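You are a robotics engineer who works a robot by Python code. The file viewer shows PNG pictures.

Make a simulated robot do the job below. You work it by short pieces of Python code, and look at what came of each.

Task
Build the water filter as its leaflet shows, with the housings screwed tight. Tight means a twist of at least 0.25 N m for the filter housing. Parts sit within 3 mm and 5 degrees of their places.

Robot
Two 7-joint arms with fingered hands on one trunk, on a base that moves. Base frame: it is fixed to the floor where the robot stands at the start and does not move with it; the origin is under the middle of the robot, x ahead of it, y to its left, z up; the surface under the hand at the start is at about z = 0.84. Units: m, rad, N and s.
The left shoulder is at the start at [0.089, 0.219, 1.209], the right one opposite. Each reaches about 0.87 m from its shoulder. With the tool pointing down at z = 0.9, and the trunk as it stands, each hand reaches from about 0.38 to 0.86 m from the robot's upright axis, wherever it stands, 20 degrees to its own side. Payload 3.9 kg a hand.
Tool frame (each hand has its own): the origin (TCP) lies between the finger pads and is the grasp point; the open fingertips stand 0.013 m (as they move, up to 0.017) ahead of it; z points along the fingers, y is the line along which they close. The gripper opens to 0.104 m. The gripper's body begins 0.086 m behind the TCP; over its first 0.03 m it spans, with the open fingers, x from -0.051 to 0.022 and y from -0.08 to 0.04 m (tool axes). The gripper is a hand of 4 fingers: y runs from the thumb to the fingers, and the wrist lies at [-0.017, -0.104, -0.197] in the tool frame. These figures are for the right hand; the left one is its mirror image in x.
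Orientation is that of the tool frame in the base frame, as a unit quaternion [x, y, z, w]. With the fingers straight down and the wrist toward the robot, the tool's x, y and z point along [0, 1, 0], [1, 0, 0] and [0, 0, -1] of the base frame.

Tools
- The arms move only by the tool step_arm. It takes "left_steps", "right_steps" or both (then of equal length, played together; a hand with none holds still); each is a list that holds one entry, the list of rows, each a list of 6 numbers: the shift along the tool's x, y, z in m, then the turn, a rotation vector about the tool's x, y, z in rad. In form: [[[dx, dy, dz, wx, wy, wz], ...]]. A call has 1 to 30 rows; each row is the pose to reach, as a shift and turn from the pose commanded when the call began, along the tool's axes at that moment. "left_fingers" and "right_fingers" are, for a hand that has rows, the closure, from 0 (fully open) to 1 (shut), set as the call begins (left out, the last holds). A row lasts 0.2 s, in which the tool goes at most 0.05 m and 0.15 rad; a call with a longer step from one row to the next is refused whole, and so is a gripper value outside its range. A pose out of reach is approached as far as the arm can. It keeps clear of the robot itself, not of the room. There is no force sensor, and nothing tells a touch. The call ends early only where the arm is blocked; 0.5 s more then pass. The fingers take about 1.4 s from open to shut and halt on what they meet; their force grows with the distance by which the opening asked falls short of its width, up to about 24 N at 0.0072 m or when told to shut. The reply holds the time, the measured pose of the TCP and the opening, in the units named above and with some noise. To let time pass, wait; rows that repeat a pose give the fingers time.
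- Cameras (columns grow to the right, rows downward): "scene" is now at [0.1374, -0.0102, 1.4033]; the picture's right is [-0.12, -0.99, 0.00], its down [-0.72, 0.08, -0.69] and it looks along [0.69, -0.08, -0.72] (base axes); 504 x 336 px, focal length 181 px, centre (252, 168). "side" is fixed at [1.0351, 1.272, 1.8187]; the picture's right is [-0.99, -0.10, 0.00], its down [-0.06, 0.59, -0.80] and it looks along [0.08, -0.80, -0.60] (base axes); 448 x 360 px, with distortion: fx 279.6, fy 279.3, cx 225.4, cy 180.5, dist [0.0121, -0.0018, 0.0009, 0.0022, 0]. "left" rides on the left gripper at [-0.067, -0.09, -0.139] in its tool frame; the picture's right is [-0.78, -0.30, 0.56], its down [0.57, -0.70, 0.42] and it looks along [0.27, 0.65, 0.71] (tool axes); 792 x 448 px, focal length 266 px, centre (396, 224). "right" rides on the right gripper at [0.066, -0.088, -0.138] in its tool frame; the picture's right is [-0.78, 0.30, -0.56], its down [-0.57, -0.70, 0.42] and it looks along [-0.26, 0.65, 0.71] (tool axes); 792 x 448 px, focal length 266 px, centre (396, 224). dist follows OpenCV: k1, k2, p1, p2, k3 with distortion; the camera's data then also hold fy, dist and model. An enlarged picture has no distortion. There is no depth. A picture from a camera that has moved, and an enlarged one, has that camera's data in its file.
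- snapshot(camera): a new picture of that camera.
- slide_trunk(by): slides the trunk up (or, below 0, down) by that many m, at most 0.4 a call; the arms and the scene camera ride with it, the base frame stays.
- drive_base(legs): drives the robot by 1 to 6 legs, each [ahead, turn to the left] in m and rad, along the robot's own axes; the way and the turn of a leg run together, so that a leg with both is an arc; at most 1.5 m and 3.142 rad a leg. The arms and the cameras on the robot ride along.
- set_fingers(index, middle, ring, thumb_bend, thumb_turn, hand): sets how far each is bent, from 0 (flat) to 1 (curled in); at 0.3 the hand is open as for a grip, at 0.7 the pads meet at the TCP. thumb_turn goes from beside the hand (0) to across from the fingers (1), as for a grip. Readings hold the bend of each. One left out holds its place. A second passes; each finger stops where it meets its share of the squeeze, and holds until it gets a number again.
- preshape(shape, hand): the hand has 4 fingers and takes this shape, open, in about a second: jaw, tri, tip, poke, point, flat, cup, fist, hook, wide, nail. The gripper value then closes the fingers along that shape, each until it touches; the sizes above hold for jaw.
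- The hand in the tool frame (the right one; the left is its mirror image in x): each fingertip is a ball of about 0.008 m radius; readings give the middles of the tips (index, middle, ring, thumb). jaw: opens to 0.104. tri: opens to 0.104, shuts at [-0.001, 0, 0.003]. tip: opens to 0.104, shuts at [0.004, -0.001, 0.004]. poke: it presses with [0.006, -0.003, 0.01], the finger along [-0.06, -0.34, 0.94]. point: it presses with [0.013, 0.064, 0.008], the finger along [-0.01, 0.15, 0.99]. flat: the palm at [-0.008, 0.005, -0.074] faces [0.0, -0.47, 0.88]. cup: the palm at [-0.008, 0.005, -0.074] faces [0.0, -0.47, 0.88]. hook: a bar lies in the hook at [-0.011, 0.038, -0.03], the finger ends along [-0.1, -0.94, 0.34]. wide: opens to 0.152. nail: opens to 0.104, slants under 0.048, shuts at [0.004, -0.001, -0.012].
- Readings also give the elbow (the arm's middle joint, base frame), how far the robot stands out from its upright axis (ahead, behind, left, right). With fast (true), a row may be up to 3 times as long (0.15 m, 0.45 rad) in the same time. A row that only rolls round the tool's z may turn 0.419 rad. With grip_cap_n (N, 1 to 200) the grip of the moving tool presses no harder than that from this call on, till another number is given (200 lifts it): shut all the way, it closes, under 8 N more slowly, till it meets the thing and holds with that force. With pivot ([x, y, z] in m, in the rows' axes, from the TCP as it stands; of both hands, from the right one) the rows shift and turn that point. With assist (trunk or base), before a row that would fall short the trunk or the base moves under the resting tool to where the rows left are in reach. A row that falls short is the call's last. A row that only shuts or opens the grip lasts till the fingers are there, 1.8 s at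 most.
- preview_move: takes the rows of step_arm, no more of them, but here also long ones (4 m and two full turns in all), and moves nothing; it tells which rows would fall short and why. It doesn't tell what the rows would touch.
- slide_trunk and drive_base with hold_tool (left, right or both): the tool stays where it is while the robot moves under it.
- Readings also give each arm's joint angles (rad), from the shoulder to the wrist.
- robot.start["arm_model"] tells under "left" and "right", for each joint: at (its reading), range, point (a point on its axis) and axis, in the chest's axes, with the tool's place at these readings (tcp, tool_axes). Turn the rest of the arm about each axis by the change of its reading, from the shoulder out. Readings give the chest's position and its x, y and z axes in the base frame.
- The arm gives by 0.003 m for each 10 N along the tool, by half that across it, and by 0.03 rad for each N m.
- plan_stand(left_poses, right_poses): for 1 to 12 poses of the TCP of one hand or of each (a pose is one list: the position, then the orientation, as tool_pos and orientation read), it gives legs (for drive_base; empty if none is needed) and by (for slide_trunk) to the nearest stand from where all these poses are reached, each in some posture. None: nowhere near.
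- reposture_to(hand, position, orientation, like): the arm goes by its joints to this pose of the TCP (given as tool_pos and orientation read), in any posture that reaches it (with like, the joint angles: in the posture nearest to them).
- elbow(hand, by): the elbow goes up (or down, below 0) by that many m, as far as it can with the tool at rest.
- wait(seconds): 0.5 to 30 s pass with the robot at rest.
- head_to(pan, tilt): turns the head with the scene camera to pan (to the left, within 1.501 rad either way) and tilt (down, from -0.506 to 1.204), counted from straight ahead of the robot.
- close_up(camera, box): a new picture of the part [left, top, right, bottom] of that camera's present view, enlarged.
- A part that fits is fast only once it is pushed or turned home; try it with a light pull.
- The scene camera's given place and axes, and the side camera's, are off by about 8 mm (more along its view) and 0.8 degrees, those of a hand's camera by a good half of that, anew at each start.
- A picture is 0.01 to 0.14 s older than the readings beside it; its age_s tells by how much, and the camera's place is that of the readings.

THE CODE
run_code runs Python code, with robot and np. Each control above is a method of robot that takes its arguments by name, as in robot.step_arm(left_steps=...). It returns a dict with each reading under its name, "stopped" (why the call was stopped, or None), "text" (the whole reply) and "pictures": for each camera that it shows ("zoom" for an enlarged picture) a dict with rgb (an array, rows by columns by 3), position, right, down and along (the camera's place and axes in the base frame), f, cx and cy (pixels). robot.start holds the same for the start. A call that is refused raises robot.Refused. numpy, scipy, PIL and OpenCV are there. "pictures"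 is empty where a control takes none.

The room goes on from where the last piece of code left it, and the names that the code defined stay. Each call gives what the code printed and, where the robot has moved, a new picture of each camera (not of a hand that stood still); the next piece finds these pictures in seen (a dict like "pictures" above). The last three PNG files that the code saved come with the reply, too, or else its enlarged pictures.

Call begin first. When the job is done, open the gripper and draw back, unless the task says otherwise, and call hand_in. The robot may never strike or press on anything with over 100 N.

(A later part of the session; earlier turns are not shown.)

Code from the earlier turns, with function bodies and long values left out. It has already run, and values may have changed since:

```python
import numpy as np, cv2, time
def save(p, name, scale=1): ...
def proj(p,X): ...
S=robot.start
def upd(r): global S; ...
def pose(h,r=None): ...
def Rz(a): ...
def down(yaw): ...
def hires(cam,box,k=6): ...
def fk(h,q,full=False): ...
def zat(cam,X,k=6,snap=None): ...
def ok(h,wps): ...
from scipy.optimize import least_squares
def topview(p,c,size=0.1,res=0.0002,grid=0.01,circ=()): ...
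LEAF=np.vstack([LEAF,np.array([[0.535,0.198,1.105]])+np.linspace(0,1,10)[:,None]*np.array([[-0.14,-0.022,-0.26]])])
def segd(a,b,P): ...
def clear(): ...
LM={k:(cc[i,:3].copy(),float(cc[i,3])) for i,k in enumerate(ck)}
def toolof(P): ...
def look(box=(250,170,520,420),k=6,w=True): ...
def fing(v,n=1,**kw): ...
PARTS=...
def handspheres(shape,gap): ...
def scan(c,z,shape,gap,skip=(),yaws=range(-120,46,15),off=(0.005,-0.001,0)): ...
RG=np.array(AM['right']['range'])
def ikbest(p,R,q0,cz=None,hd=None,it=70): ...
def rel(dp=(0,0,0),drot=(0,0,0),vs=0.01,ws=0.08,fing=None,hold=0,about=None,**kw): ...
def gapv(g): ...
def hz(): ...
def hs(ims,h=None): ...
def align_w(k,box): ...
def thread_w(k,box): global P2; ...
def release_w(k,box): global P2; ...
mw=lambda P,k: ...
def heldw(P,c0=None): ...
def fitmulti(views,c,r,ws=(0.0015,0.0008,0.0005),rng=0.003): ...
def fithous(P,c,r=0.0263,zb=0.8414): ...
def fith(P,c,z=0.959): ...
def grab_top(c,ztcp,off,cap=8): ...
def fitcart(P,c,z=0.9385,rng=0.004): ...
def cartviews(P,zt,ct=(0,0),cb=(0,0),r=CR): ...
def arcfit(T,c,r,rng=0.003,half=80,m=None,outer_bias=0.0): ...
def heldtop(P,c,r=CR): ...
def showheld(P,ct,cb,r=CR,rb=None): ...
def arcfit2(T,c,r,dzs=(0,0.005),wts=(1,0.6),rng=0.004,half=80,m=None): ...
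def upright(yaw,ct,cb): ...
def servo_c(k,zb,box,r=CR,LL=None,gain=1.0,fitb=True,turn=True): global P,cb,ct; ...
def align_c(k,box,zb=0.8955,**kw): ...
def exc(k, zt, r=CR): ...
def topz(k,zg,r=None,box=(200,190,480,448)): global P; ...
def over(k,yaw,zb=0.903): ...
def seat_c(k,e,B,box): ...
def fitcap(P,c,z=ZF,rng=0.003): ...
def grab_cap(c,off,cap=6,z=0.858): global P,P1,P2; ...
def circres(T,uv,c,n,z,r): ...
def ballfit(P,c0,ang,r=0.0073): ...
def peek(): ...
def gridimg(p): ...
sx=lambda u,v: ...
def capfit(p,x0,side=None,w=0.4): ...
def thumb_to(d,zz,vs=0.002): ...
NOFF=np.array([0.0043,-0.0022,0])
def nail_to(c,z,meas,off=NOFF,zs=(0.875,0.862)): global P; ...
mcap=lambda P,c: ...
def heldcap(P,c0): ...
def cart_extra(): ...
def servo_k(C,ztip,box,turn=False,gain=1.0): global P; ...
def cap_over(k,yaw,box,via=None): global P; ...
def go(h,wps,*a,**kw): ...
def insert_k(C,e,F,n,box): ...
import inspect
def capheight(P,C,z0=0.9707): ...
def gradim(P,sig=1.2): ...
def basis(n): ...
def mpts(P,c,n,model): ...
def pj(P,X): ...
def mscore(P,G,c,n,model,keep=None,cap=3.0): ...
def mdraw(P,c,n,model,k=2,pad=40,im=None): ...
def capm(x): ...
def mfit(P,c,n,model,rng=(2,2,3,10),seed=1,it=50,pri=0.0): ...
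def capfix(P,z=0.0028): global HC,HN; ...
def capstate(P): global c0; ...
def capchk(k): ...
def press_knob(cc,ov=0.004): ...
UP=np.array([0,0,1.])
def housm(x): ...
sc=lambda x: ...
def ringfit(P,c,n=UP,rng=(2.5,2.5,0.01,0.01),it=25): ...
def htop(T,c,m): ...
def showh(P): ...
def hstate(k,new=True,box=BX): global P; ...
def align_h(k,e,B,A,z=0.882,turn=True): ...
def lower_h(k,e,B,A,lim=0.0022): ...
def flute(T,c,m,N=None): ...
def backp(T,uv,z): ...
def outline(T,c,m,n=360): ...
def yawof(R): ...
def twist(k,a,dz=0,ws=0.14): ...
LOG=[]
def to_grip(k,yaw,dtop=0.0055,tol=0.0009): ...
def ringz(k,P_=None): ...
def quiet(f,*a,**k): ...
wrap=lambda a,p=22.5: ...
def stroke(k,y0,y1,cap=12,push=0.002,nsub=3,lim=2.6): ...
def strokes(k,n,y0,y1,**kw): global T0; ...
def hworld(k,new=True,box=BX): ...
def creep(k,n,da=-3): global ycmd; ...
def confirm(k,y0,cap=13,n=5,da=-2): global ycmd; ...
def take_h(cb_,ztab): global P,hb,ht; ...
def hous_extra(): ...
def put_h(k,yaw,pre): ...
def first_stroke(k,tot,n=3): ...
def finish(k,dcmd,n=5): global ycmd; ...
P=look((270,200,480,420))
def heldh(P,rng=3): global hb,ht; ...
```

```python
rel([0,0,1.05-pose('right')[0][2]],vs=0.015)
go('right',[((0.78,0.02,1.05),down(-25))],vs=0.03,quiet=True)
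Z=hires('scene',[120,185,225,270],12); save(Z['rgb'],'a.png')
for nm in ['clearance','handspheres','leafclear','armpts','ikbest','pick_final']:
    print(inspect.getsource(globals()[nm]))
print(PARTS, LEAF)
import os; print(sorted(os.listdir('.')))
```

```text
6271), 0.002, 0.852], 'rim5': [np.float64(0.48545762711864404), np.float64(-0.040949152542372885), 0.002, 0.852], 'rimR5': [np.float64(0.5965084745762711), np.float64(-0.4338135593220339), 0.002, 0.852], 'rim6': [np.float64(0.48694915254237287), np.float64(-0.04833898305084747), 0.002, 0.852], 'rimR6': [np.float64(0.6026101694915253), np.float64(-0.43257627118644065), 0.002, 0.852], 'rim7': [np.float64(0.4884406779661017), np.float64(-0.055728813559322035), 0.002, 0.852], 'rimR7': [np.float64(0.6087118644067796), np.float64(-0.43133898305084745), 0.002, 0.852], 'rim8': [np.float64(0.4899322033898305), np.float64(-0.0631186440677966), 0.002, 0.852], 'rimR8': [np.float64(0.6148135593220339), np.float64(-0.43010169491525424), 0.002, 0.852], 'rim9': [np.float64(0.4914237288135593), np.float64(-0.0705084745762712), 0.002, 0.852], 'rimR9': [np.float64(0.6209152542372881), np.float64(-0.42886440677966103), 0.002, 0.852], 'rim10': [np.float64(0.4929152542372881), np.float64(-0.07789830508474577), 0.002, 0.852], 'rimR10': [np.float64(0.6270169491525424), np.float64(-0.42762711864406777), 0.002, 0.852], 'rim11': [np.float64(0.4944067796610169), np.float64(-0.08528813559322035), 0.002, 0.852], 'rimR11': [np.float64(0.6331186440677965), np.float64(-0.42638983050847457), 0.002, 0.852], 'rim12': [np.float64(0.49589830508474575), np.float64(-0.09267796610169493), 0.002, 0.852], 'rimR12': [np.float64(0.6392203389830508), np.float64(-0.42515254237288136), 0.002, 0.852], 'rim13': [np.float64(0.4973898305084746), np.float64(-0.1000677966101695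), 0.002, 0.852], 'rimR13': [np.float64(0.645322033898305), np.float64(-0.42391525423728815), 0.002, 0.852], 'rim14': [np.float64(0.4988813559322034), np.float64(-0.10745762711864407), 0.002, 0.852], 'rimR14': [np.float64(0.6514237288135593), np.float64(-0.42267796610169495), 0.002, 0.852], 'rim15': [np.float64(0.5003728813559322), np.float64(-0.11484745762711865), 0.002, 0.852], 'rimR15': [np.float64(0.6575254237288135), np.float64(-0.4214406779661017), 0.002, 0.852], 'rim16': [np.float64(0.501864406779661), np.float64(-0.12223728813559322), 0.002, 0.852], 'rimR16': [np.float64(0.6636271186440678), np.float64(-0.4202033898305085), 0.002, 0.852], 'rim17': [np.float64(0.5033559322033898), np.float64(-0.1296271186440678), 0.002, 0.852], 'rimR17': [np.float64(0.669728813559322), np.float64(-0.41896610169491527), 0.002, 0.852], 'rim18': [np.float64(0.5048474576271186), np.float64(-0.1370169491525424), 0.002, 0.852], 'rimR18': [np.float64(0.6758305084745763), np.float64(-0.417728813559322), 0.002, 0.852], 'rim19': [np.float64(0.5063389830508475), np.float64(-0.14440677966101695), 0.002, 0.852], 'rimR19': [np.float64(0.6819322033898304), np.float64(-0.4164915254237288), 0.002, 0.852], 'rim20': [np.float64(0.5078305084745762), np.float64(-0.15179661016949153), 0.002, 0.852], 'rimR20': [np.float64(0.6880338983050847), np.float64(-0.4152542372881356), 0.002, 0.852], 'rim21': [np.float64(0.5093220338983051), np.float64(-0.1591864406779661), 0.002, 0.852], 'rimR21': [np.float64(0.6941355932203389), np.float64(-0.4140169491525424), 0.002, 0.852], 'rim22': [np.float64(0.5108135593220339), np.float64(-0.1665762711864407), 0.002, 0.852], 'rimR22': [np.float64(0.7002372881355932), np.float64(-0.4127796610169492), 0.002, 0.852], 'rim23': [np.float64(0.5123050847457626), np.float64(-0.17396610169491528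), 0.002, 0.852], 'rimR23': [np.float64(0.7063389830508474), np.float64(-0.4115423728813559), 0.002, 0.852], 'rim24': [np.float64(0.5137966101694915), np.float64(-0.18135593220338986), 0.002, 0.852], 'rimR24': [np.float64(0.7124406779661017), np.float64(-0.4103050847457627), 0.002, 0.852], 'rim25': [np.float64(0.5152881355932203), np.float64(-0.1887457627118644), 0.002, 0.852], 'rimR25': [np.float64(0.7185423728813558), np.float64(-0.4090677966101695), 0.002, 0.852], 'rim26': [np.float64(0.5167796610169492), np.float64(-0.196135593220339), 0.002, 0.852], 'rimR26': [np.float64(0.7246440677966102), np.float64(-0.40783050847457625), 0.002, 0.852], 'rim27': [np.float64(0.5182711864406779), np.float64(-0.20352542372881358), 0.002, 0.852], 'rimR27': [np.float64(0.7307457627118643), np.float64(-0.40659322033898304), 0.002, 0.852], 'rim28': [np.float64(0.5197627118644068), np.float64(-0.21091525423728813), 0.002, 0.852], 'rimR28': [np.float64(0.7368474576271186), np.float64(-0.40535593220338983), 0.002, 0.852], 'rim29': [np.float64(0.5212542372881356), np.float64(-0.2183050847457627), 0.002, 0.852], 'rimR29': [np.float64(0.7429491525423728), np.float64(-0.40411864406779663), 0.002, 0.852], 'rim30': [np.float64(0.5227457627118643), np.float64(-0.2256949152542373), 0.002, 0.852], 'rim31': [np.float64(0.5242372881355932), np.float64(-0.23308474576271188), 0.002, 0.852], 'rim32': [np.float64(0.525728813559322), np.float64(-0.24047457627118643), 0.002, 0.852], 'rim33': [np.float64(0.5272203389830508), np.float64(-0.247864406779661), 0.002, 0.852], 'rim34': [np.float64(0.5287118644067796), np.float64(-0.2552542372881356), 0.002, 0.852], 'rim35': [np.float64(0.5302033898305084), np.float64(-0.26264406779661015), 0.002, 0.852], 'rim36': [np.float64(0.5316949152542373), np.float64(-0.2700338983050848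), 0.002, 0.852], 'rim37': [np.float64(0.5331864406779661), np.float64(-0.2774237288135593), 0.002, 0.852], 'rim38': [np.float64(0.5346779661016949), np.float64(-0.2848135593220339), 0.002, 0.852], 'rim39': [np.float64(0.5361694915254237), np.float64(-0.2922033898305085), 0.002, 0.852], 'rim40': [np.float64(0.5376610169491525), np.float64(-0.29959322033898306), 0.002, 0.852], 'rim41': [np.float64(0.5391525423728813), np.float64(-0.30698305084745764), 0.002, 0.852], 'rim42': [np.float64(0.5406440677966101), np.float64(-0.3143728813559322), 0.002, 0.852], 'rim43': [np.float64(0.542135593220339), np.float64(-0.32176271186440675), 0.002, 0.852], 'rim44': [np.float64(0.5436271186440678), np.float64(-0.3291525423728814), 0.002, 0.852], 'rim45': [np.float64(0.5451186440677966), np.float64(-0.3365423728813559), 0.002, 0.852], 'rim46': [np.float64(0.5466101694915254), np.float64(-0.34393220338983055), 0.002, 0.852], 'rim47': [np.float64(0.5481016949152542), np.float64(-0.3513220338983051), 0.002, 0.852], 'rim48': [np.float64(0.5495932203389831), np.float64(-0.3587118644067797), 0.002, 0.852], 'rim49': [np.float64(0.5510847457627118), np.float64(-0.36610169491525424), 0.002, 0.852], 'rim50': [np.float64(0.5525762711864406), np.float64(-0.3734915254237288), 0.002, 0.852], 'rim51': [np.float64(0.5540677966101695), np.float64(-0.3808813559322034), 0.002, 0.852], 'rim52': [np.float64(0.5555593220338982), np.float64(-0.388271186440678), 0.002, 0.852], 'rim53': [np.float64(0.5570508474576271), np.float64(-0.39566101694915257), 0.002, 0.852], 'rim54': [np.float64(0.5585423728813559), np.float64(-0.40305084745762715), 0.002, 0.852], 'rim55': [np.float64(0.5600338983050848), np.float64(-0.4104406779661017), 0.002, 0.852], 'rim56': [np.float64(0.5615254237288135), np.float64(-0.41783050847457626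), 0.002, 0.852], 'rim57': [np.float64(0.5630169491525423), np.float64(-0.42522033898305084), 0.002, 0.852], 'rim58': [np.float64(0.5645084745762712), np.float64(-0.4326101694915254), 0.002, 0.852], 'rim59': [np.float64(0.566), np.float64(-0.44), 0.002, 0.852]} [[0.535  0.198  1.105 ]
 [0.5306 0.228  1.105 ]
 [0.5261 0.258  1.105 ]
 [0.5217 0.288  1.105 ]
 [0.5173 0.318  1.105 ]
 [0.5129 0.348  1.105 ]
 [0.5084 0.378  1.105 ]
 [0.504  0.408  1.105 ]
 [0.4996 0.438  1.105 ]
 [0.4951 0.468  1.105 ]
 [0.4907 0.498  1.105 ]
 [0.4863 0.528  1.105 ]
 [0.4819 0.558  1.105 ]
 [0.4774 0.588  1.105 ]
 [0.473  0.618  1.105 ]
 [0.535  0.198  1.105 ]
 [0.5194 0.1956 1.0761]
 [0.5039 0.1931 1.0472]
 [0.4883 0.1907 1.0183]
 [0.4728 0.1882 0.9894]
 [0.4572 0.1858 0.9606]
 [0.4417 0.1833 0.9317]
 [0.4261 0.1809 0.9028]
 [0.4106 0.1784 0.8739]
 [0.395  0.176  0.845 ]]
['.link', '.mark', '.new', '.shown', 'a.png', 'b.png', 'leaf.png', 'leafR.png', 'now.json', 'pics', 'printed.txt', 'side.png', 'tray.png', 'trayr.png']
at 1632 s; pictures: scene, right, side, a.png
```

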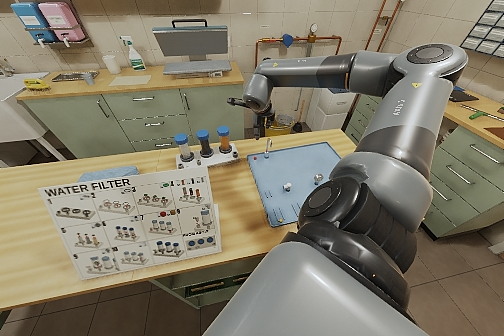

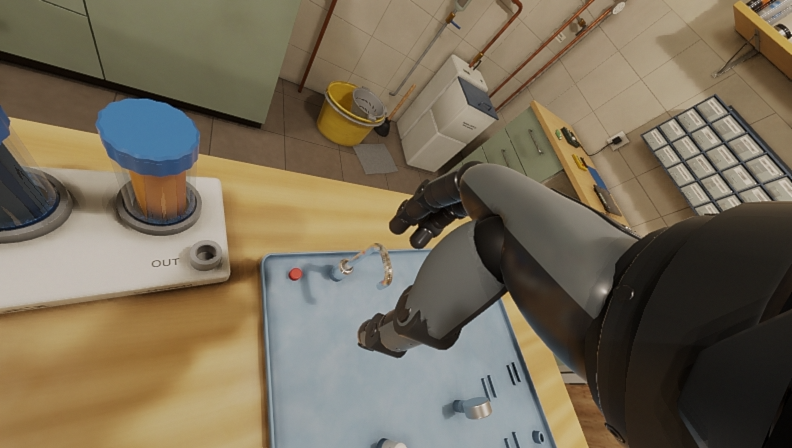

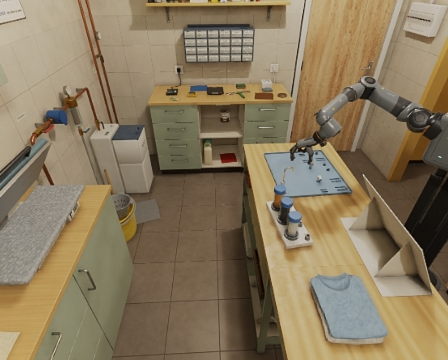

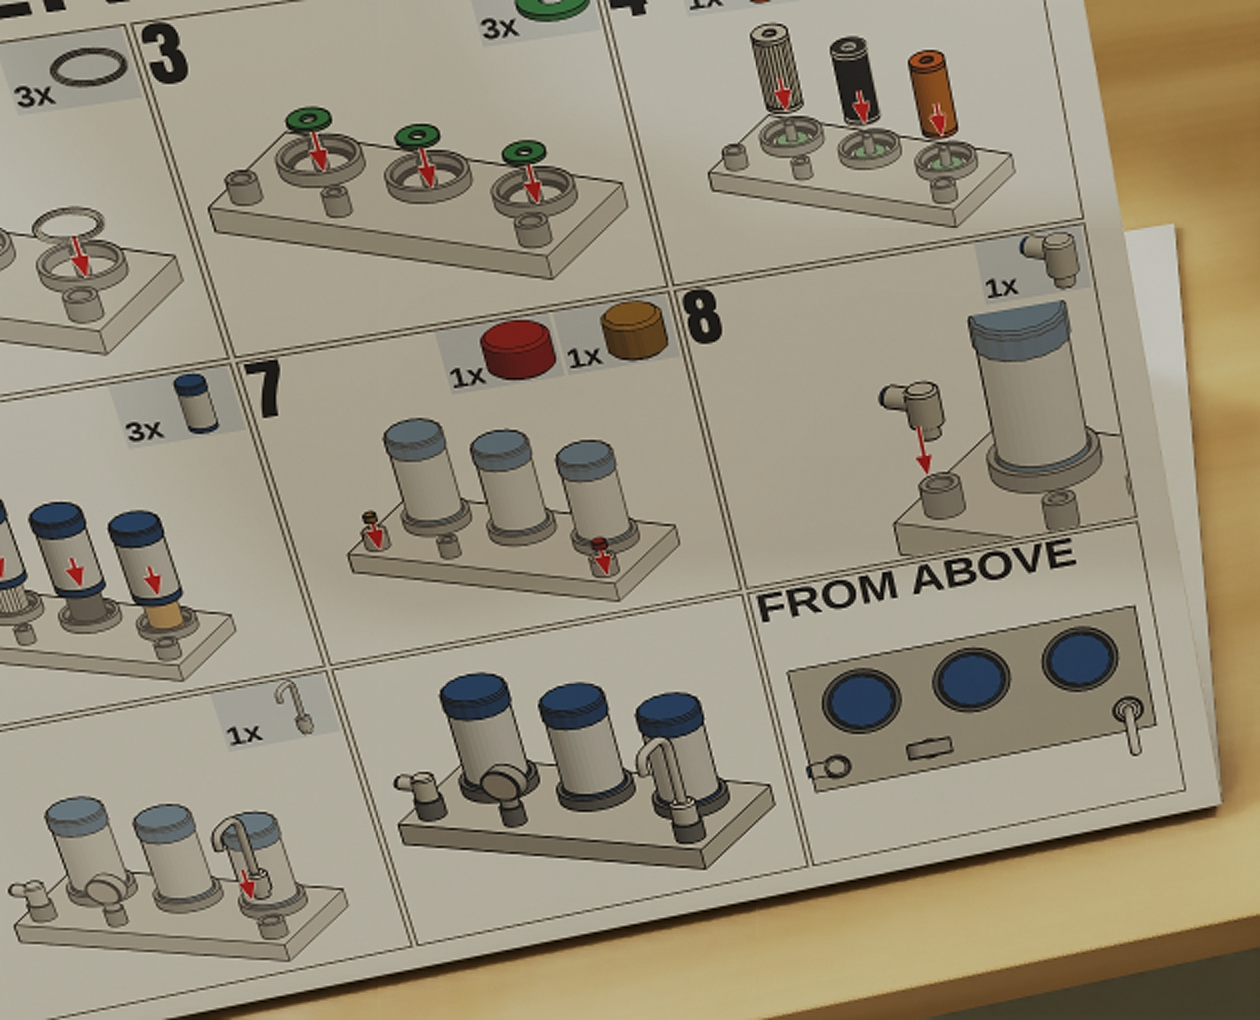

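```python
for k in ['h1','h2','h3','white','black','orange','c1f','c2f','c3f']: PARTS.pop(k,None)
for k in ('c1','c2','c3'): PARTS[k][2]=0.008; PARTS[k][3]=0.8535
for k in ('s1','s2','s3'): PARTS[k]=[*LM[k][0][:2],0.028,0.990]
Zs=zat('side',np.array([0.6,0.38,0.9]),3)
im=Zs['rgb'].copy()
for u in proj(Zs,LEAF): cv2.circle(im,(int(u[0]),int(u[1])),1,(255,0,255),-1)
save(im,'a.png',2.5)
print(RG, S['chest position'], S['right_joint angles'])
```

```text
[[-1.1519  2.9671]
 [-0.4014  2.5656]
 [-2.5656  2.5656]
 [ 0.0349  2.5133]
 [-2.8623  2.8623]
 [-2.0071  2.0071]
 [-3.002   3.002 ]] [0.0569, 0.0584, 1.2608] [0.597, 1.908, -0.787, 1.735, -1.929, 1.234, -1.644]
at 1632 s; pictures: a.png
```

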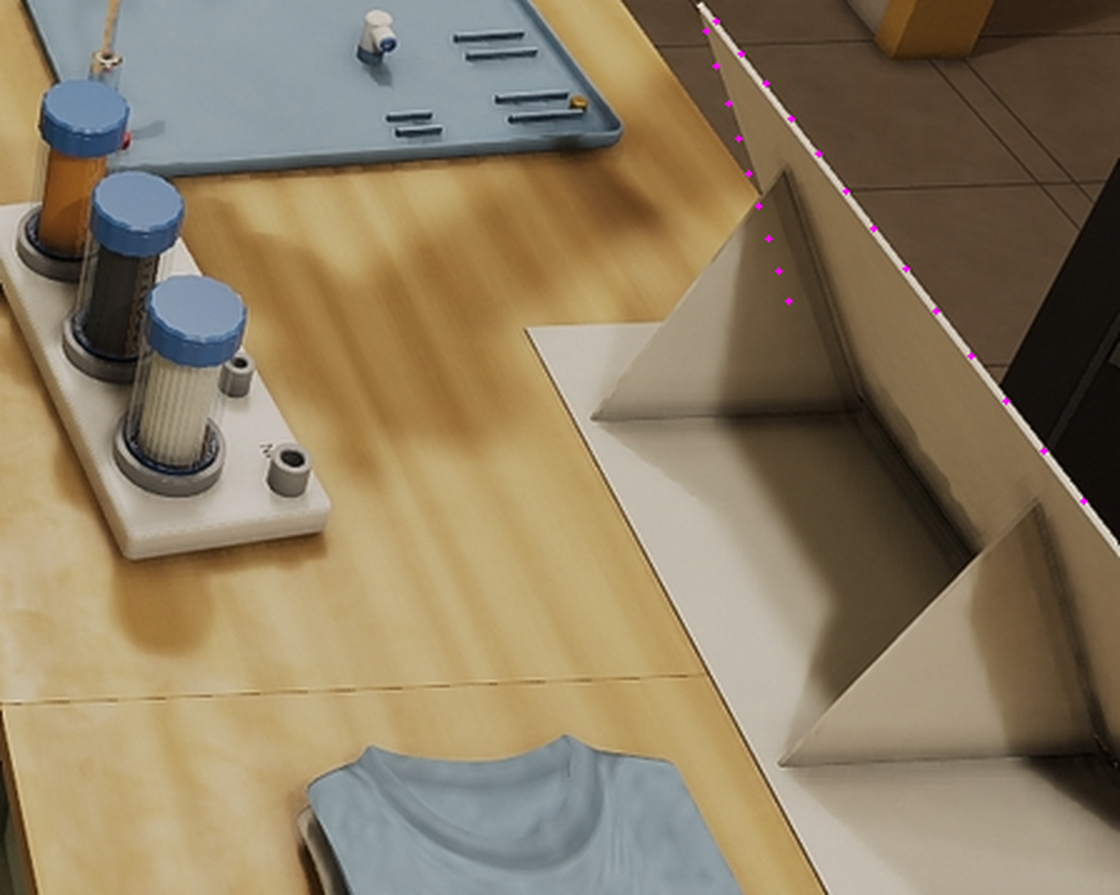

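```python
RIBS=np.vstack([np.linspace(a,b,8) for a,b in (([0.575,0.29,0.842],[0.485,0.278,1.04]),([0.54,0.53,0.842],[0.45,0.518,1.04]))]); LEAF2=np.vstack([LEAF,RIBS])
def ori(yaw,pitch=0,roll=0):
    """pitch>0: wrist leans back (toward -y); roll>0: wrist leans toward +x of the tool"""
    return down(yaw)@cv2.Rodrigues(np.radians([-pitch,0,0.]))[0]@cv2.Rodrigues(np.radians([0,-roll,0.]))[0]
print(ori(0,20,0)@np.array([0,0,-1]),ori(0,0,20)@np.array([0,0,-1]))
for k in ('in','gp','out'):
    print(k); scan(LM[k][0],0.886,'nail',0.014,skip=(k,),yaws=range(-120,150,15),off=NOFF)
def armclear(q,cz,hd=None,cxy=None):
    C=np.array(S['chest axes']).T if hd is None else Rz(hd); c=np.array(S['chest position'],float); c[2]=cz
    if cxy is not None: c[:2]=cxy
    t,Rt,pts,axs=fk('right',q,True); p=(C@pts.T).T+c
    return min(segd(p[1],p[3],LEAF2),segd(p[3],p[5],LEAF2)),p
SEEDS=[[1.0,0.9,-0.75,0.9,-2.3,1.1,-2.4],[0.5,2.35,-0.85,1.85,-1.5,1.1,-1.7],[1.0,0.9,-0.75,0.9,0.8,-1.1,0.7],[1.2,0.5,0.5,1.0,0,0.5,0],[1.2,0.5,0.5,1.0,2,-0.8,1.5],[1.0,1.2,-1.5,1.0,1.5,-0.8,2.4]]
for k in ('in',):
  for yaw in (-70,-55,60,75,90,105,120):
    R=ori(yaw); p=LM[k][0]-R@NOFF; out=[]
    for sd in SEEDS:
        r=ikbest(p,R,sd)
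        if r is not None and r[1]>0: out.append('m%.2f j%d leaf %.3f q%s'%(r[1],r[2],armclear(r[0],S['chest position'][2])[0],r[0].round(1)))
    print(k,yaw,sorted(set(out)))
```

```text
[-0.342   0.      0.9397] [0.     0.342  0.9397]
in
-120:20s1 -105:25s1 -90:21s1 -75:13s1 -60:4s1 -45:-7s1 -30:-12s1 -15:-12s1 0:-11s1 15:-12s1 30:-16s1 45:-18s1 60:-16s1 75:-13s1 90:-15s1 105:-18s1 120:-17s1 135:-17s1
gp
-120:-13s1 -105:-12s1 -90:0s1 -75:10s1 -60:2s2 -45:-11s2 -30:-11s2 -15:-11s2 0:-6s2 15:-12s2 30:-14s2 45:-11s1 60:-11s1 75:-6s1 90:-12s1 105:-17s2 120:-17s2 135:-15s2
out
-120:-14s3 -105:-9s3 -90:3s3 -75:7s2 -60:7s2 -45:13s2 -30:19s3 -15:10s3 0:1s3 15:-11s3 30:-12s3 45:-12s3 60:-11s3 75:-13s3 90:-18s3 105:-18s3 120:-14s3 135:-13s3
in -70 []
in -55 []
in 60 ['m1.13 j2 leaf 0.108 q[ 0.7  0.7 -0.7  1.2  0.9 -0.9  0.2]', 'm1.14 j3 leaf 0.130 q[ 1.1  1.  -1.4  1.2  1.2 -0.5  0.4]', 'm1.16 j4 leaf 0.117 q[ 0.8  0.8 -0.9  1.2  1.  -0.7  0.3]']
in 75 ['m1.04 j4 leaf 0.125 q[ 0.9  0.8 -0.9  1.1  1.3 -0.8 -0.2]', 'm1.05 j4 leaf 0.128 q[ 0.9  0.8 -1.   1.1  1.4 -0.7 -0.2]', 'm1.05 j4 leaf 0.136 q[ 1.1  0.9 -1.3  1.1  1.6 -0.6 -0.2]']
in 90 ['m0.45 j4 leaf 0.121 q[ 1.2  0.7 -1.8  0.5 -0.3  0.8  1.8]', 'm0.77 j4 leaf 0.092 q[ 0.9  0.5 -0.3  0.8  1.1 -1.1 -0.8]', 'm0.81 j4 leaf 0.118 q[ 1.   0.7 -0.8  0.8  1.6 -0.9 -0.7]', 'm0.81 j4 leaf 0.124 q[ 1.   0.8 -1.   0.8  1.7 -0.9 -0.7]']
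in 105 []
in 120 []
at 1632 s; pictures: none, as the robot has not moved
```

```python
PARTS['plate1']=[0.80,0.36,0.06,0.870]; PARTS['plate2']=[0.825,0.28,0.06,0.870]; PARTS['plate3']=[0.85,0.18,0.06,0.870]
NEAR=['s1','s2','s3','in','gp','out']
def clr(p,R,shape,gap,keys):
    Hs=handspheres(shape,gap); X=np.array(p)+Hs[:,:3]@R.T; best=(9,None)
    for k in keys:
        x,y,r,zt=PARTS[k]; dh=np.maximum(np.hypot(X[:,0]-x,X[:,1]-y)-r,0); dz=np.maximum(X[:,2]-zt,0); d=(np.hypot(dh,dz)-Hs[:,3]).min()
        if d<best[0]: best=(d,k)
    return best
QF=[0.9,0.8,-0.9,1.1,1.3,-0.8,-0.2]; QN=[1.0,0.9,-0.75,0.9,-2.3,1.1,-2.4]
def table(pt,shape,gap,off,keys,yaws,tilts):
    print('     '+' '.join('%6s'%('%d/%d'%t) for t in tilts))
    for yaw in yaws:
        print('%4d '%yaw+' '.join('%6d'%(1000*clr(np.array(pt)-ori(yaw,*t)@np.array(off),ori(yaw,*t),shape,gap,keys)[0]) for t in tilts))
TL=[(0,0),(0,10),(0,15),(0,20),(0,25),(0,30),(10,0),(10,10),(10,15),(10,20),(10,25),(20,0),(20,10),(20,20),(30,0),(30,10),(0,-15),(10,-10),(20,-10)]
table(LM['in'][0],'nail',0.014,NOFF,['s1','s2'],range(-60,121,15),TL)
for yaw in (-60,-45,-30):
    for cz in (1.15,1.26):
        R=ori(yaw); p=LM['in'][0]; w=p+R@np.array([-0.017,-0.104,-0.197]); sh=np.array([0.0569,0.0584,cz])+Rz(45.7)@np.array([0.089,-0.219,1.209-1.195]); print(yaw,cz,np.linalg.norm(w-sh))
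```

```text
0/0   0/10   0/15   0/20   0/25   0/30   10/0  10/10  10/15  10/20  10/25   20/0  20/10  20/20   30/0  30/10  0/-15 10/-10 20/-10
 -60      4     -8    -14    -15    -18    -18      5     -4     -9    -12    -13      6      0     -8      9      2     13     12     13
 -45     -7    -13    -14    -14    -14    -14     -6    -11    -11    -12    -12     -2     -8    -11      4     -1      2      0      4
 -30    -12    -13    -12    -12    -12    -12    -11    -11    -11    -11    -11     -8    -11    -11      1     -1    -11    -10     -3
 -15    -12    -11    -11    -11    -11    -11    -11    -11    -11    -11    -10     -8     -7     -5      2      2    -11    -11     -7
   0    -11    -11    -11    -10    -11    -11     -9     -5     -4     -3     -3     -2      1      4      6      9    -12    -11     -6
  15    -12    -12    -12    -11    -11    -11    -10    -10    -10     -9     -7     -3     -2      0      4      7    -13    -10     -4
  30    -16    -13    -11    -11    -10     -7    -12    -11    -11    -10     -6    -11     -8     -3     -5      0    -17    -12    -11
  45    -18    -11     -8     -4      0      3    -13    -11     -8     -4      0    -11     -9     -1    -11     -4    -18    -15    -12
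  60    -16     -3      0      3      7     12    -13     -3      0      3      7    -11     -4      3    -10     -3    -18    -18    -14
  75    -13      1      4      8     12     16    -13      0      3      7     11    -10      0      7     -8      0    -19    -18    -18
  90    -15      3      8     13     17     21    -15      2      6     10     14    -14      0      7    -12      0    -24    -19    -21
 105    -18      0      8     14     19     23    -19     -2      5     10     14    -20     -3      6    -30     -3    -25    -26    -36
 120    -17     -9      0      8     17     20    -22    -11     -2      6     14    -30    -21     -4    -49    -39    -25    -30    -32
-60 1.15 0.6529364615390908
-60 1.26 0.6754289985471623
-45 1.15 0.625678681173965
-45 1.26 0.6491164158660804
-30 1.15 0.5990535311036354
-30 1.26 0.623492936927892
at 1632 s; pictures: none, as the robot has not moved
```

```python
PARTS['faucet']=[0.8465,-0.0204,0.0115,0.878]; PARTS['riser']=[0.8465,-0.0204,0.005,0.955]
TL=[(0,0),(0,5),(0,10),(0,15),(0,20),(0,25),(0,-10),(0,-15),(0,-20),(8,0),(8,8),(-8,0)]
print('red on tray'); table([0.839,0.037,0.845],'nail',0.018,NOFF,['faucet','riser','spout','spout2','s3','out'],range(-120,136,15),TL)
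print('OUT'); table(LM['out'][0],'nail',0.016,NOFF,['s3','s2','riser'],range(-90,151,15),TL)
```

```text
red on tray
        0/0    0/5   0/10   0/15   0/20   0/25  0/-10  0/-15  0/-20    8/0    8/8   -8/0
-120     -4     -5     -9    -11    -11    -12     -7     -7     -3    -30    -20     -3
-105     -8     -8    -10    -11    -11    -11     -7     -5     -2    -23    -28    -11
 -90    -11    -11    -10    -10    -10    -12    -10     -9     -8    -22    -19    -12
 -75    -19    -23    -24    -21    -16    -20     -9    -11    -11    -32    -32     -9
 -60     -9    -21    -32    -32    -32    -32    -11    -11    -10     -8    -28    -12
 -45    -11    -11    -10    -14    -23    -29    -14    -13    -17     -6     -6    -14
 -30    -10     -6     -3      0      4      9    -15    -18    -17     -8     -3    -14
 -15     -6     -2      2      6     11     15    -18    -18    -18     -4      2     -6
   0     -2      2      6     10     15     19    -17    -25    -33     -2      4     -1
  15     -5      5     12     16     20     24    -26    -37    -39     -4      9     -6
  30    -16     -7      2     12     22     28    -38    -42    -34    -20     -2    -13
  45    -25    -15     -9     -1      7     16    -35    -30    -27    -32    -18    -16
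  60    -26    -22    -20    -11     -5      1    -27    -25    -20    -41    -28    -12
  75    -21    -23    -21    -20    -16     -8    -19    -15    -10    -32    -39    -11
  90    -18    -20    -22    -24    -21    -21    -11     -6     -5    -27    -34     -7
 105    -15    -20    -18    -25    -29    -28      0      2      4    -16    -27     -6
 120      0     -9    -17    -19    -28    -37     10     13     14     -2    -18      1
 135     11      1     -7    -16    -22    -29     13     11     10     10     -4     12
OUT
        0/0    0/5   0/10   0/15   0/20   0/25  0/-10  0/-15  0/-20    8/0    8/8   -8/0
 -90      3     -4    -13    -19    -24    -24     18     21     22      0    -10      6
 -75      7      2     -3    -12    -19    -24     17     22     28     -7    -17     13
 -60      7      0     -6    -14    -23    -27     22     31     38     -7    -17     20
 -45     13      3     -6    -14    -23    -32     31     32     33      7    -11     23
 -30     19     12      5     -1     -9    -16     26     28     29     17      6     22
 -15     10      3     -3    -10    -14    -18     19     20     22     12      1     11
   0      1     -4    -10    -14    -14    -18      8     10     12      2     -4      0
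  15    -11    -12    -13    -13    -13    -13     -4     -1      1    -10    -11    -12
  30    -12    -12    -12    -12    -12    -12    -11    -11    -11    -11    -11    -14
  45    -12    -11    -11    -11    -11    -11    -12    -12    -11    -11    -11    -14
  60    -11    -11    -11    -11    -11    -11    -12    -12    -12     -8     -7    -15
  75    -13    -13    -13    -12    -11    -11    -13    -13    -13    -11    -11    -18
  90    -18    -14    -12    -11    -11     -8    -18    -18    -18    -13    -11    -18
 105    -18    -12     -9     -6     -2      1    -18    -18    -18    -14    -11    -18
 120    -14     -6     -2      1      5      9    -18    -18    -18    -14     -3    -16
 135    -13     -4      2      6      9      8    -19    -19    -22    -12      0    -14
 150    -16     -7      1      8     13      2    -19    -25    -30    -15     -1    -13
at 1632 s; pictures: none, as the robot has not moved
```

```python
upd(robot.preshape(shape='nail',hand='right')); fing(gapv(0.020),2)
RED=np.array([0.839,0.037,0.849]); Rr=ori(14,0,9)
def tcp_for(pt,R,off=NOFF): return np.array(pt)-R@np.array(off)
w=[(tcp_for([0.82,0.045,1.03],Rr),Rr),(tcp_for([RED[0],RED[1]+0.005,0.98],Rr),Rr),(tcp_for([RED[0],RED[1]+0.003,0.90],Rr),Rr)]
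assert ok('right',w+[(tcp_for([RED[0],RED[1],0.843],Rr),Rr)])
for z in (0.98,0.95,0.92,0.90,0.87,0.845): print(z,clr(tcp_for([RED[0],RED[1],z],Rr),Rr,'nail',0.02,['faucet','riser','spout','spout2','s3','out']))
go('right',w[:1],vs=0.02,quiet=True); go('right',w[1:],vs=0.012,quiet=True); print(clear())
P=look((280,220,460,400)); Pr1=P
save(hs([topview(P,RED,0.04,0.00008,circ=(0.0075,)),zat('side',RED+[0,0,0.06],6)['rgb'],zat('scene',RED+[0,0,0.06],5)['rgb']]),'a.png')
```

```text
0.98 (np.float64(0.04898982167267571), 'spout2')
0.95 (np.float64(0.0341929329415971), 'riser')
0.92 (np.float64(0.016896706113516416), 'riser')
0.9 (np.float64(0.013457771047464926), 'riser')
0.87 (np.float64(0.013457771047464926), 'riser')
0.845 (np.float64(0.011663739757915967), 'faucet')
elbow [ 0.522 -0.187  1.257] leaf 0.265 q [0.501, 1.553, -0.888, 1.36, -2.073, 0.724, -2.349]
at 1640 s; pictures: scene, right, side, a.png
```

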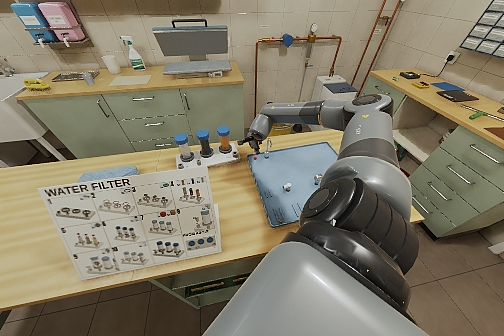

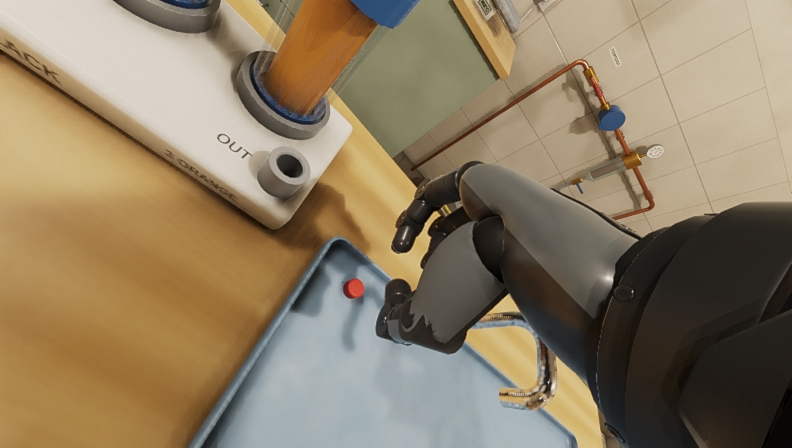

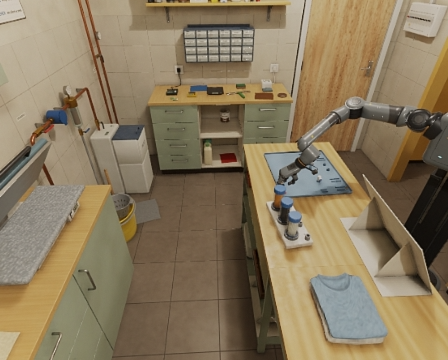

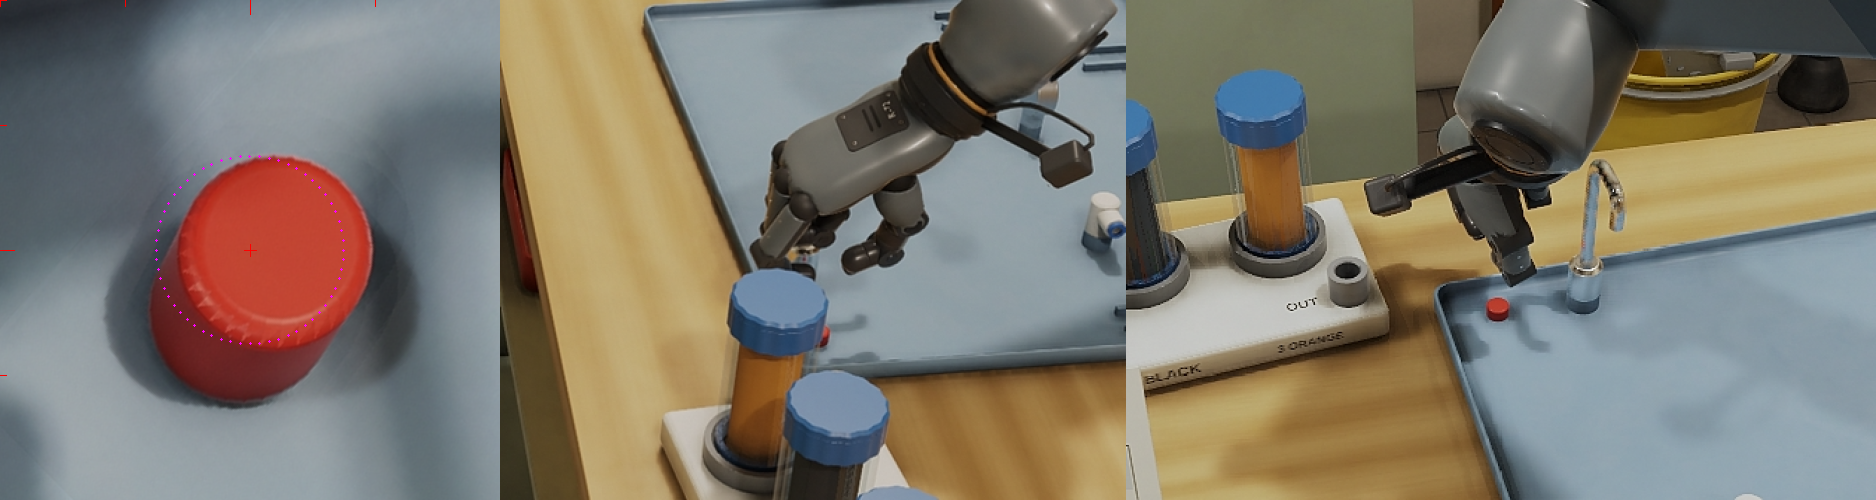

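```python
def plugm(x):
    R,h,ch=x
    return [(R-ch,0,-180,176),(R,-ch,-110,110),(R,-h+ch*0.6,-95,95)]
def colm(P,col):
    f=P['rgb'].astype(np.float32)+1; r,g,b=f[...,0],f[...,1],f[...,2]
    if col=='r': return ((r/g>1.9)&(r>45)).astype(np.uint8)
    return ((r/b>2.6)&(g/b>1.9)&(r>50)).astype(np.uint8)
def silpts(P,c,col,rad=0.012,hand=True):
    m=cv2.morphologyEx(colm(P,col),cv2.MORPH_OPEN,np.ones((3,3),np.uint8)); u=pj(P,np.array([c]))[0]; rp=rad*P['f']/np.linalg.norm(np.array(c)-P['position'])
    k=np.zeros_like(m); cv2.circle(k,(int(u[0]),int(u[1])),int(rp),1,-1); m=m*k
    cs=cv2.findContours(m,cv2.RETR_EXTERNAL,cv2.CHAIN_APPROX_NONE)[0]; cc=max(cs,key=cv2.contourArea)[:,0].astype(float)+0.5
    hull=cv2.convexHull(cc.astype(np.float32)); d=np.array([cv2.pointPolygonTest(hull,(float(x),float(y)),True) for x,y in cc]); return cc[d<1.5][::2]
def hullres(P,uv,c,n,circs):
    a,b=basis(n); th=np.radians(np.arange(0,360,6))[:,None]
    U=pj(P,np.vstack([c+n*z+r*(np.cos(th)*a+np.sin(th)*b) for r,z in circs]))
    H=U[cv2.convexHull(U.astype(np.float32),returnPoints=False)[:,0]]; E=np.roll(H,-1,0)-H; N=np.stack([E[:,1],-E[:,0]],1); N/=np.linalg.norm(N,axis=1)[:,None]+1e-12
    if ((H.mean(0)-H[0])@N[0])>0: N=-N
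    return ((uv@N.T)-(H*N).sum(1)).max(1)+0.5
pcirc=lambda R,h,ch:[(R-ch,0),(R,-ch),(R,-h+ch),(R-ch,-h)]
def fit_standing(P,c,col,R0,h0,free=True,ch=0.0008):
    uv=silpts(P,c,col)
    f=lambda x: np.r_[hullres(P,uv,np.array([x[0],x[1],0.8414+x[3]]),UP,pcirc(x[2],x[3],ch)),(x[2]-R0)*(1e2 if free else 1e6),(x[3]-h0)*(1e2 if free else 1e6)]
    s=least_squares(f,[c[0],c[1],R0,h0],x_scale=0.001,loss='cauchy',f_scale=1.0,diff_step=None); print('plug',s.x[:2].round(4),'R %.2f h %.2f'%(s.x[2]*1000,s.x[3]*1000),'res %.2f px'%np.median(np.abs(s.fun)))
    return np.array([s.x[0],s.x[1],0.8414+s.x[3]]),s.x[2],s.x[3]
c,Rp,hp=fit_standing(P,RED,'r',0.0075,0.008); im=[mdraw(P,c,UP,plugm((Rp,hp,0.0008)),3)]
t,R=toolof(P); rel(tcp_for([c[0],c[1],0.868],R)-t,vs=0.008)
P=look((330,210,450,340)); c,Rp,hp=fit_standing(P,c,'r',Rp,hp); im+=[mdraw(P,c,UP,plugm((Rp,hp,0.0008)),3)]
save(hs(im+[zat('scene',RED+[0,0,0.05],6)['rgb']],600),'a.png')
```

```text
plug [0.8383 0.0353] R 7.51 h 9.45 res 0.33 px
plug [0.8378 0.0355] R 7.53 h 8.74 res 0.54 px
at 1642 s; pictures: scene, right, side
```

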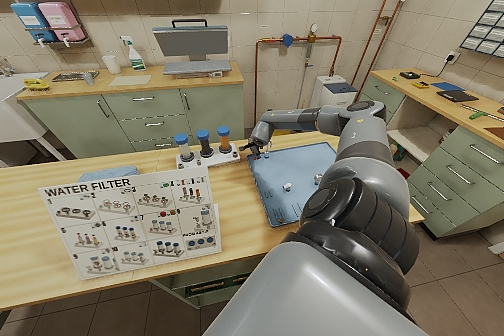

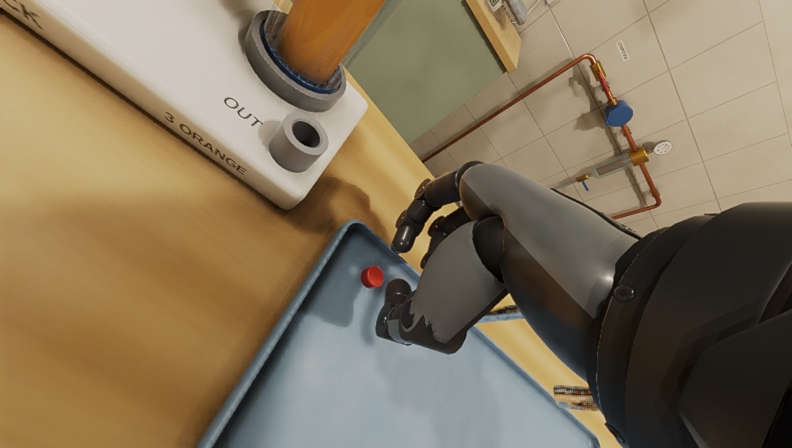

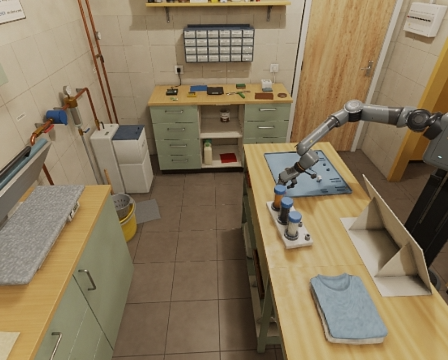

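```python
Zs=zat('scene',RED+[0,0,0.05],6)
save(hs(im+[Zs['rgb']],450),'a.png')
```

```text
at 1642 s; pictures: a.png
```

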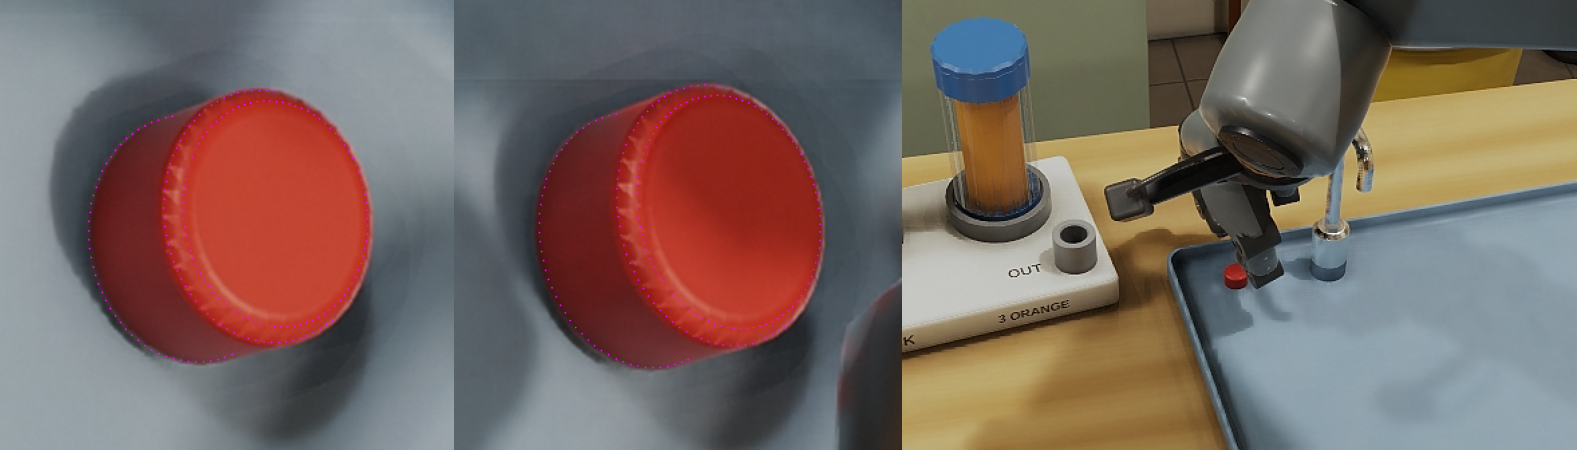

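```python
def plug_to(c,col,Rp,hp,dz=0.004,zs=(0.012,)):
    global P
    for zz in zs:
        t,R=toolof(P); rel(tcp_for([c[0],c[1],c[2]+zz-dz],R)-t,vs=0.005); P=look((345,225,435,325)); c=fit_standing(P,c,col,Rp,hp,free=False)[0]
    t,R=toolof(P); d=tcp_for([c[0],c[1],c[2]-dz],R)-t; print('d',d*1000); rel([d[0]*0.8,d[1]*0.8,d[2]],vs=0.003)
    for i in range(4):
        P=look((345,225,435,325)); c=fit_standing(P,c,col,Rp,hp,free=False)[0]; t,R=toolof(P); d=tcp_for([c[0],c[1],c[2]-dz],R)-t; print('d',d*1000)
        if np.abs(d[:2]).max()<0.0008 and abs(d[2])<0.0006 or i==3: break
        rel(d*0.7)
    return c
Rp,hp=0.0075,0.009
c=plug_to(np.array([c[0],c[1],0.8414+hp]),'r',Rp,hp); Pq=P
save(P['rgb'],'a.png',1.3)
```

```text
plug [0.8376 0.0354] R 7.50 h 9.00 res 1.03 px
d [ -0.1162  -0.1676 -12.2015]
plug [0.8369 0.0352] R 7.50 h 9.00 res 1.04 px
d [-0.5671 -0.0224 -2.9468]
plug [0.8377 0.0352] R 7.50 h 9.00 res 1.09 px
d [-0.2766 -0.3876 -3.4634]
plug [0.8372 0.0354] R 7.50 h 9.00 res 1.17 px
d [ 0.1134 -0.1021 -2.9925]
plug [0.8369 0.0355] R 7.50 h 9.00 res 1.00 px
d [-0.3513 -0.0711 -2.2751]
at 1648 s; pictures: scene, right, left, side, a.png
```

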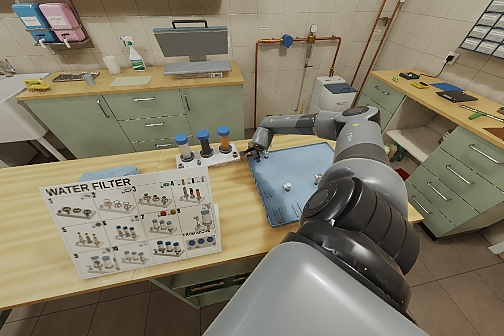

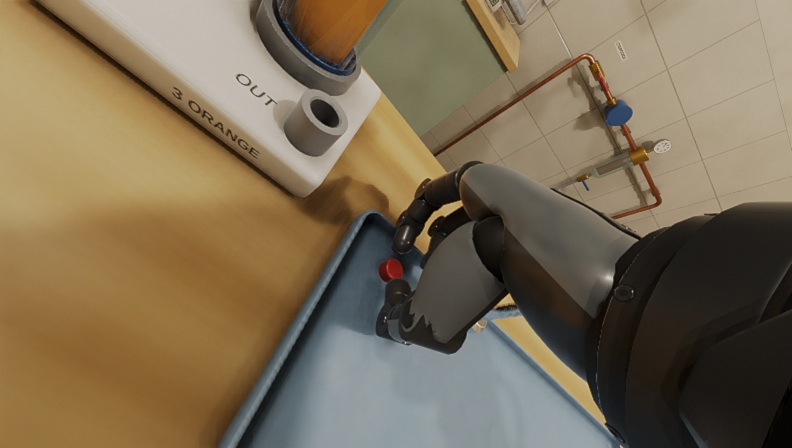

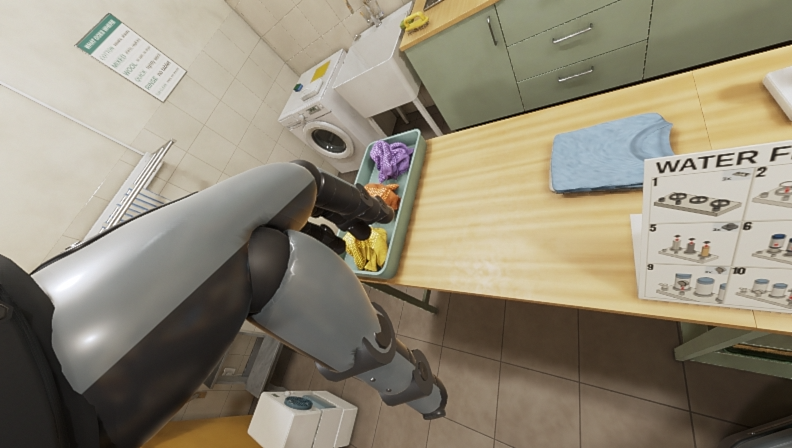

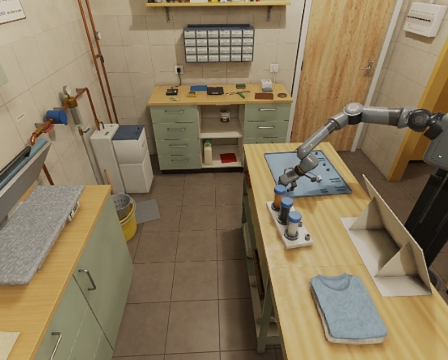

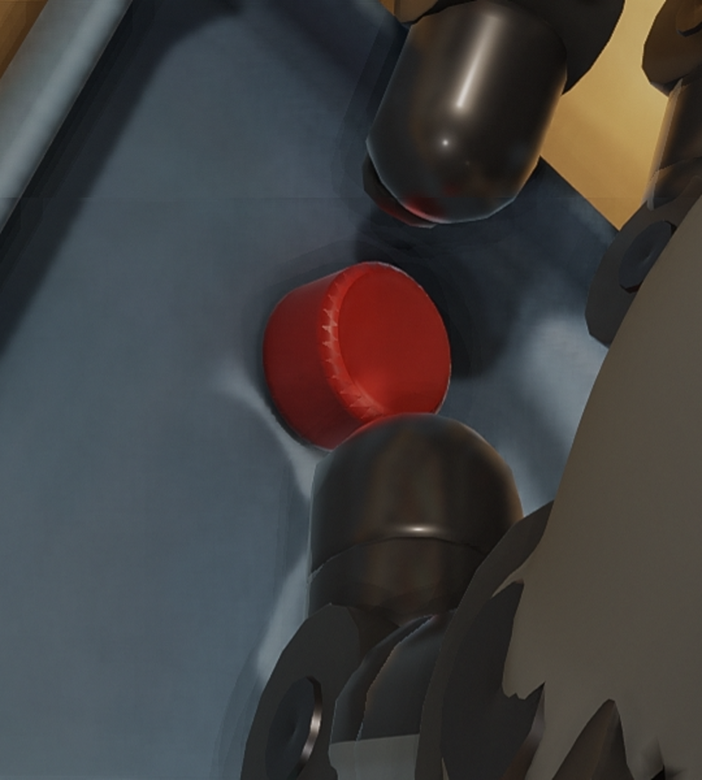

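```python
Zs=zat('side',RED+[0.02,0,0.02],6); Zc=zat('scene',RED+[0,0,0.03],6); Pw=look((330,170,500,350),5,w=False)
print(toolof(P)[0])
for i in range(4):
    rel([0,0,0.003]); print(hz()[0])
save(np.vstack([hs([Zs['rgb'],Zc['rgb']],500)[:,:1350],hs([Pw['rgb'],topview(Pw,[0.85,0.03,0.852],0.1,0.00014,circ=())],700)[:,:1350]]),'a.png')
```

```text
[0.8404 0.032  0.8494]
[0.8402 0.0323 0.8509]
[0.8403 0.0316 0.8512]
[0.8389 0.0305 0.8509]
[0.8407 0.0324 0.8521]
at 1653 s; pictures: scene, left, side, a.png
```

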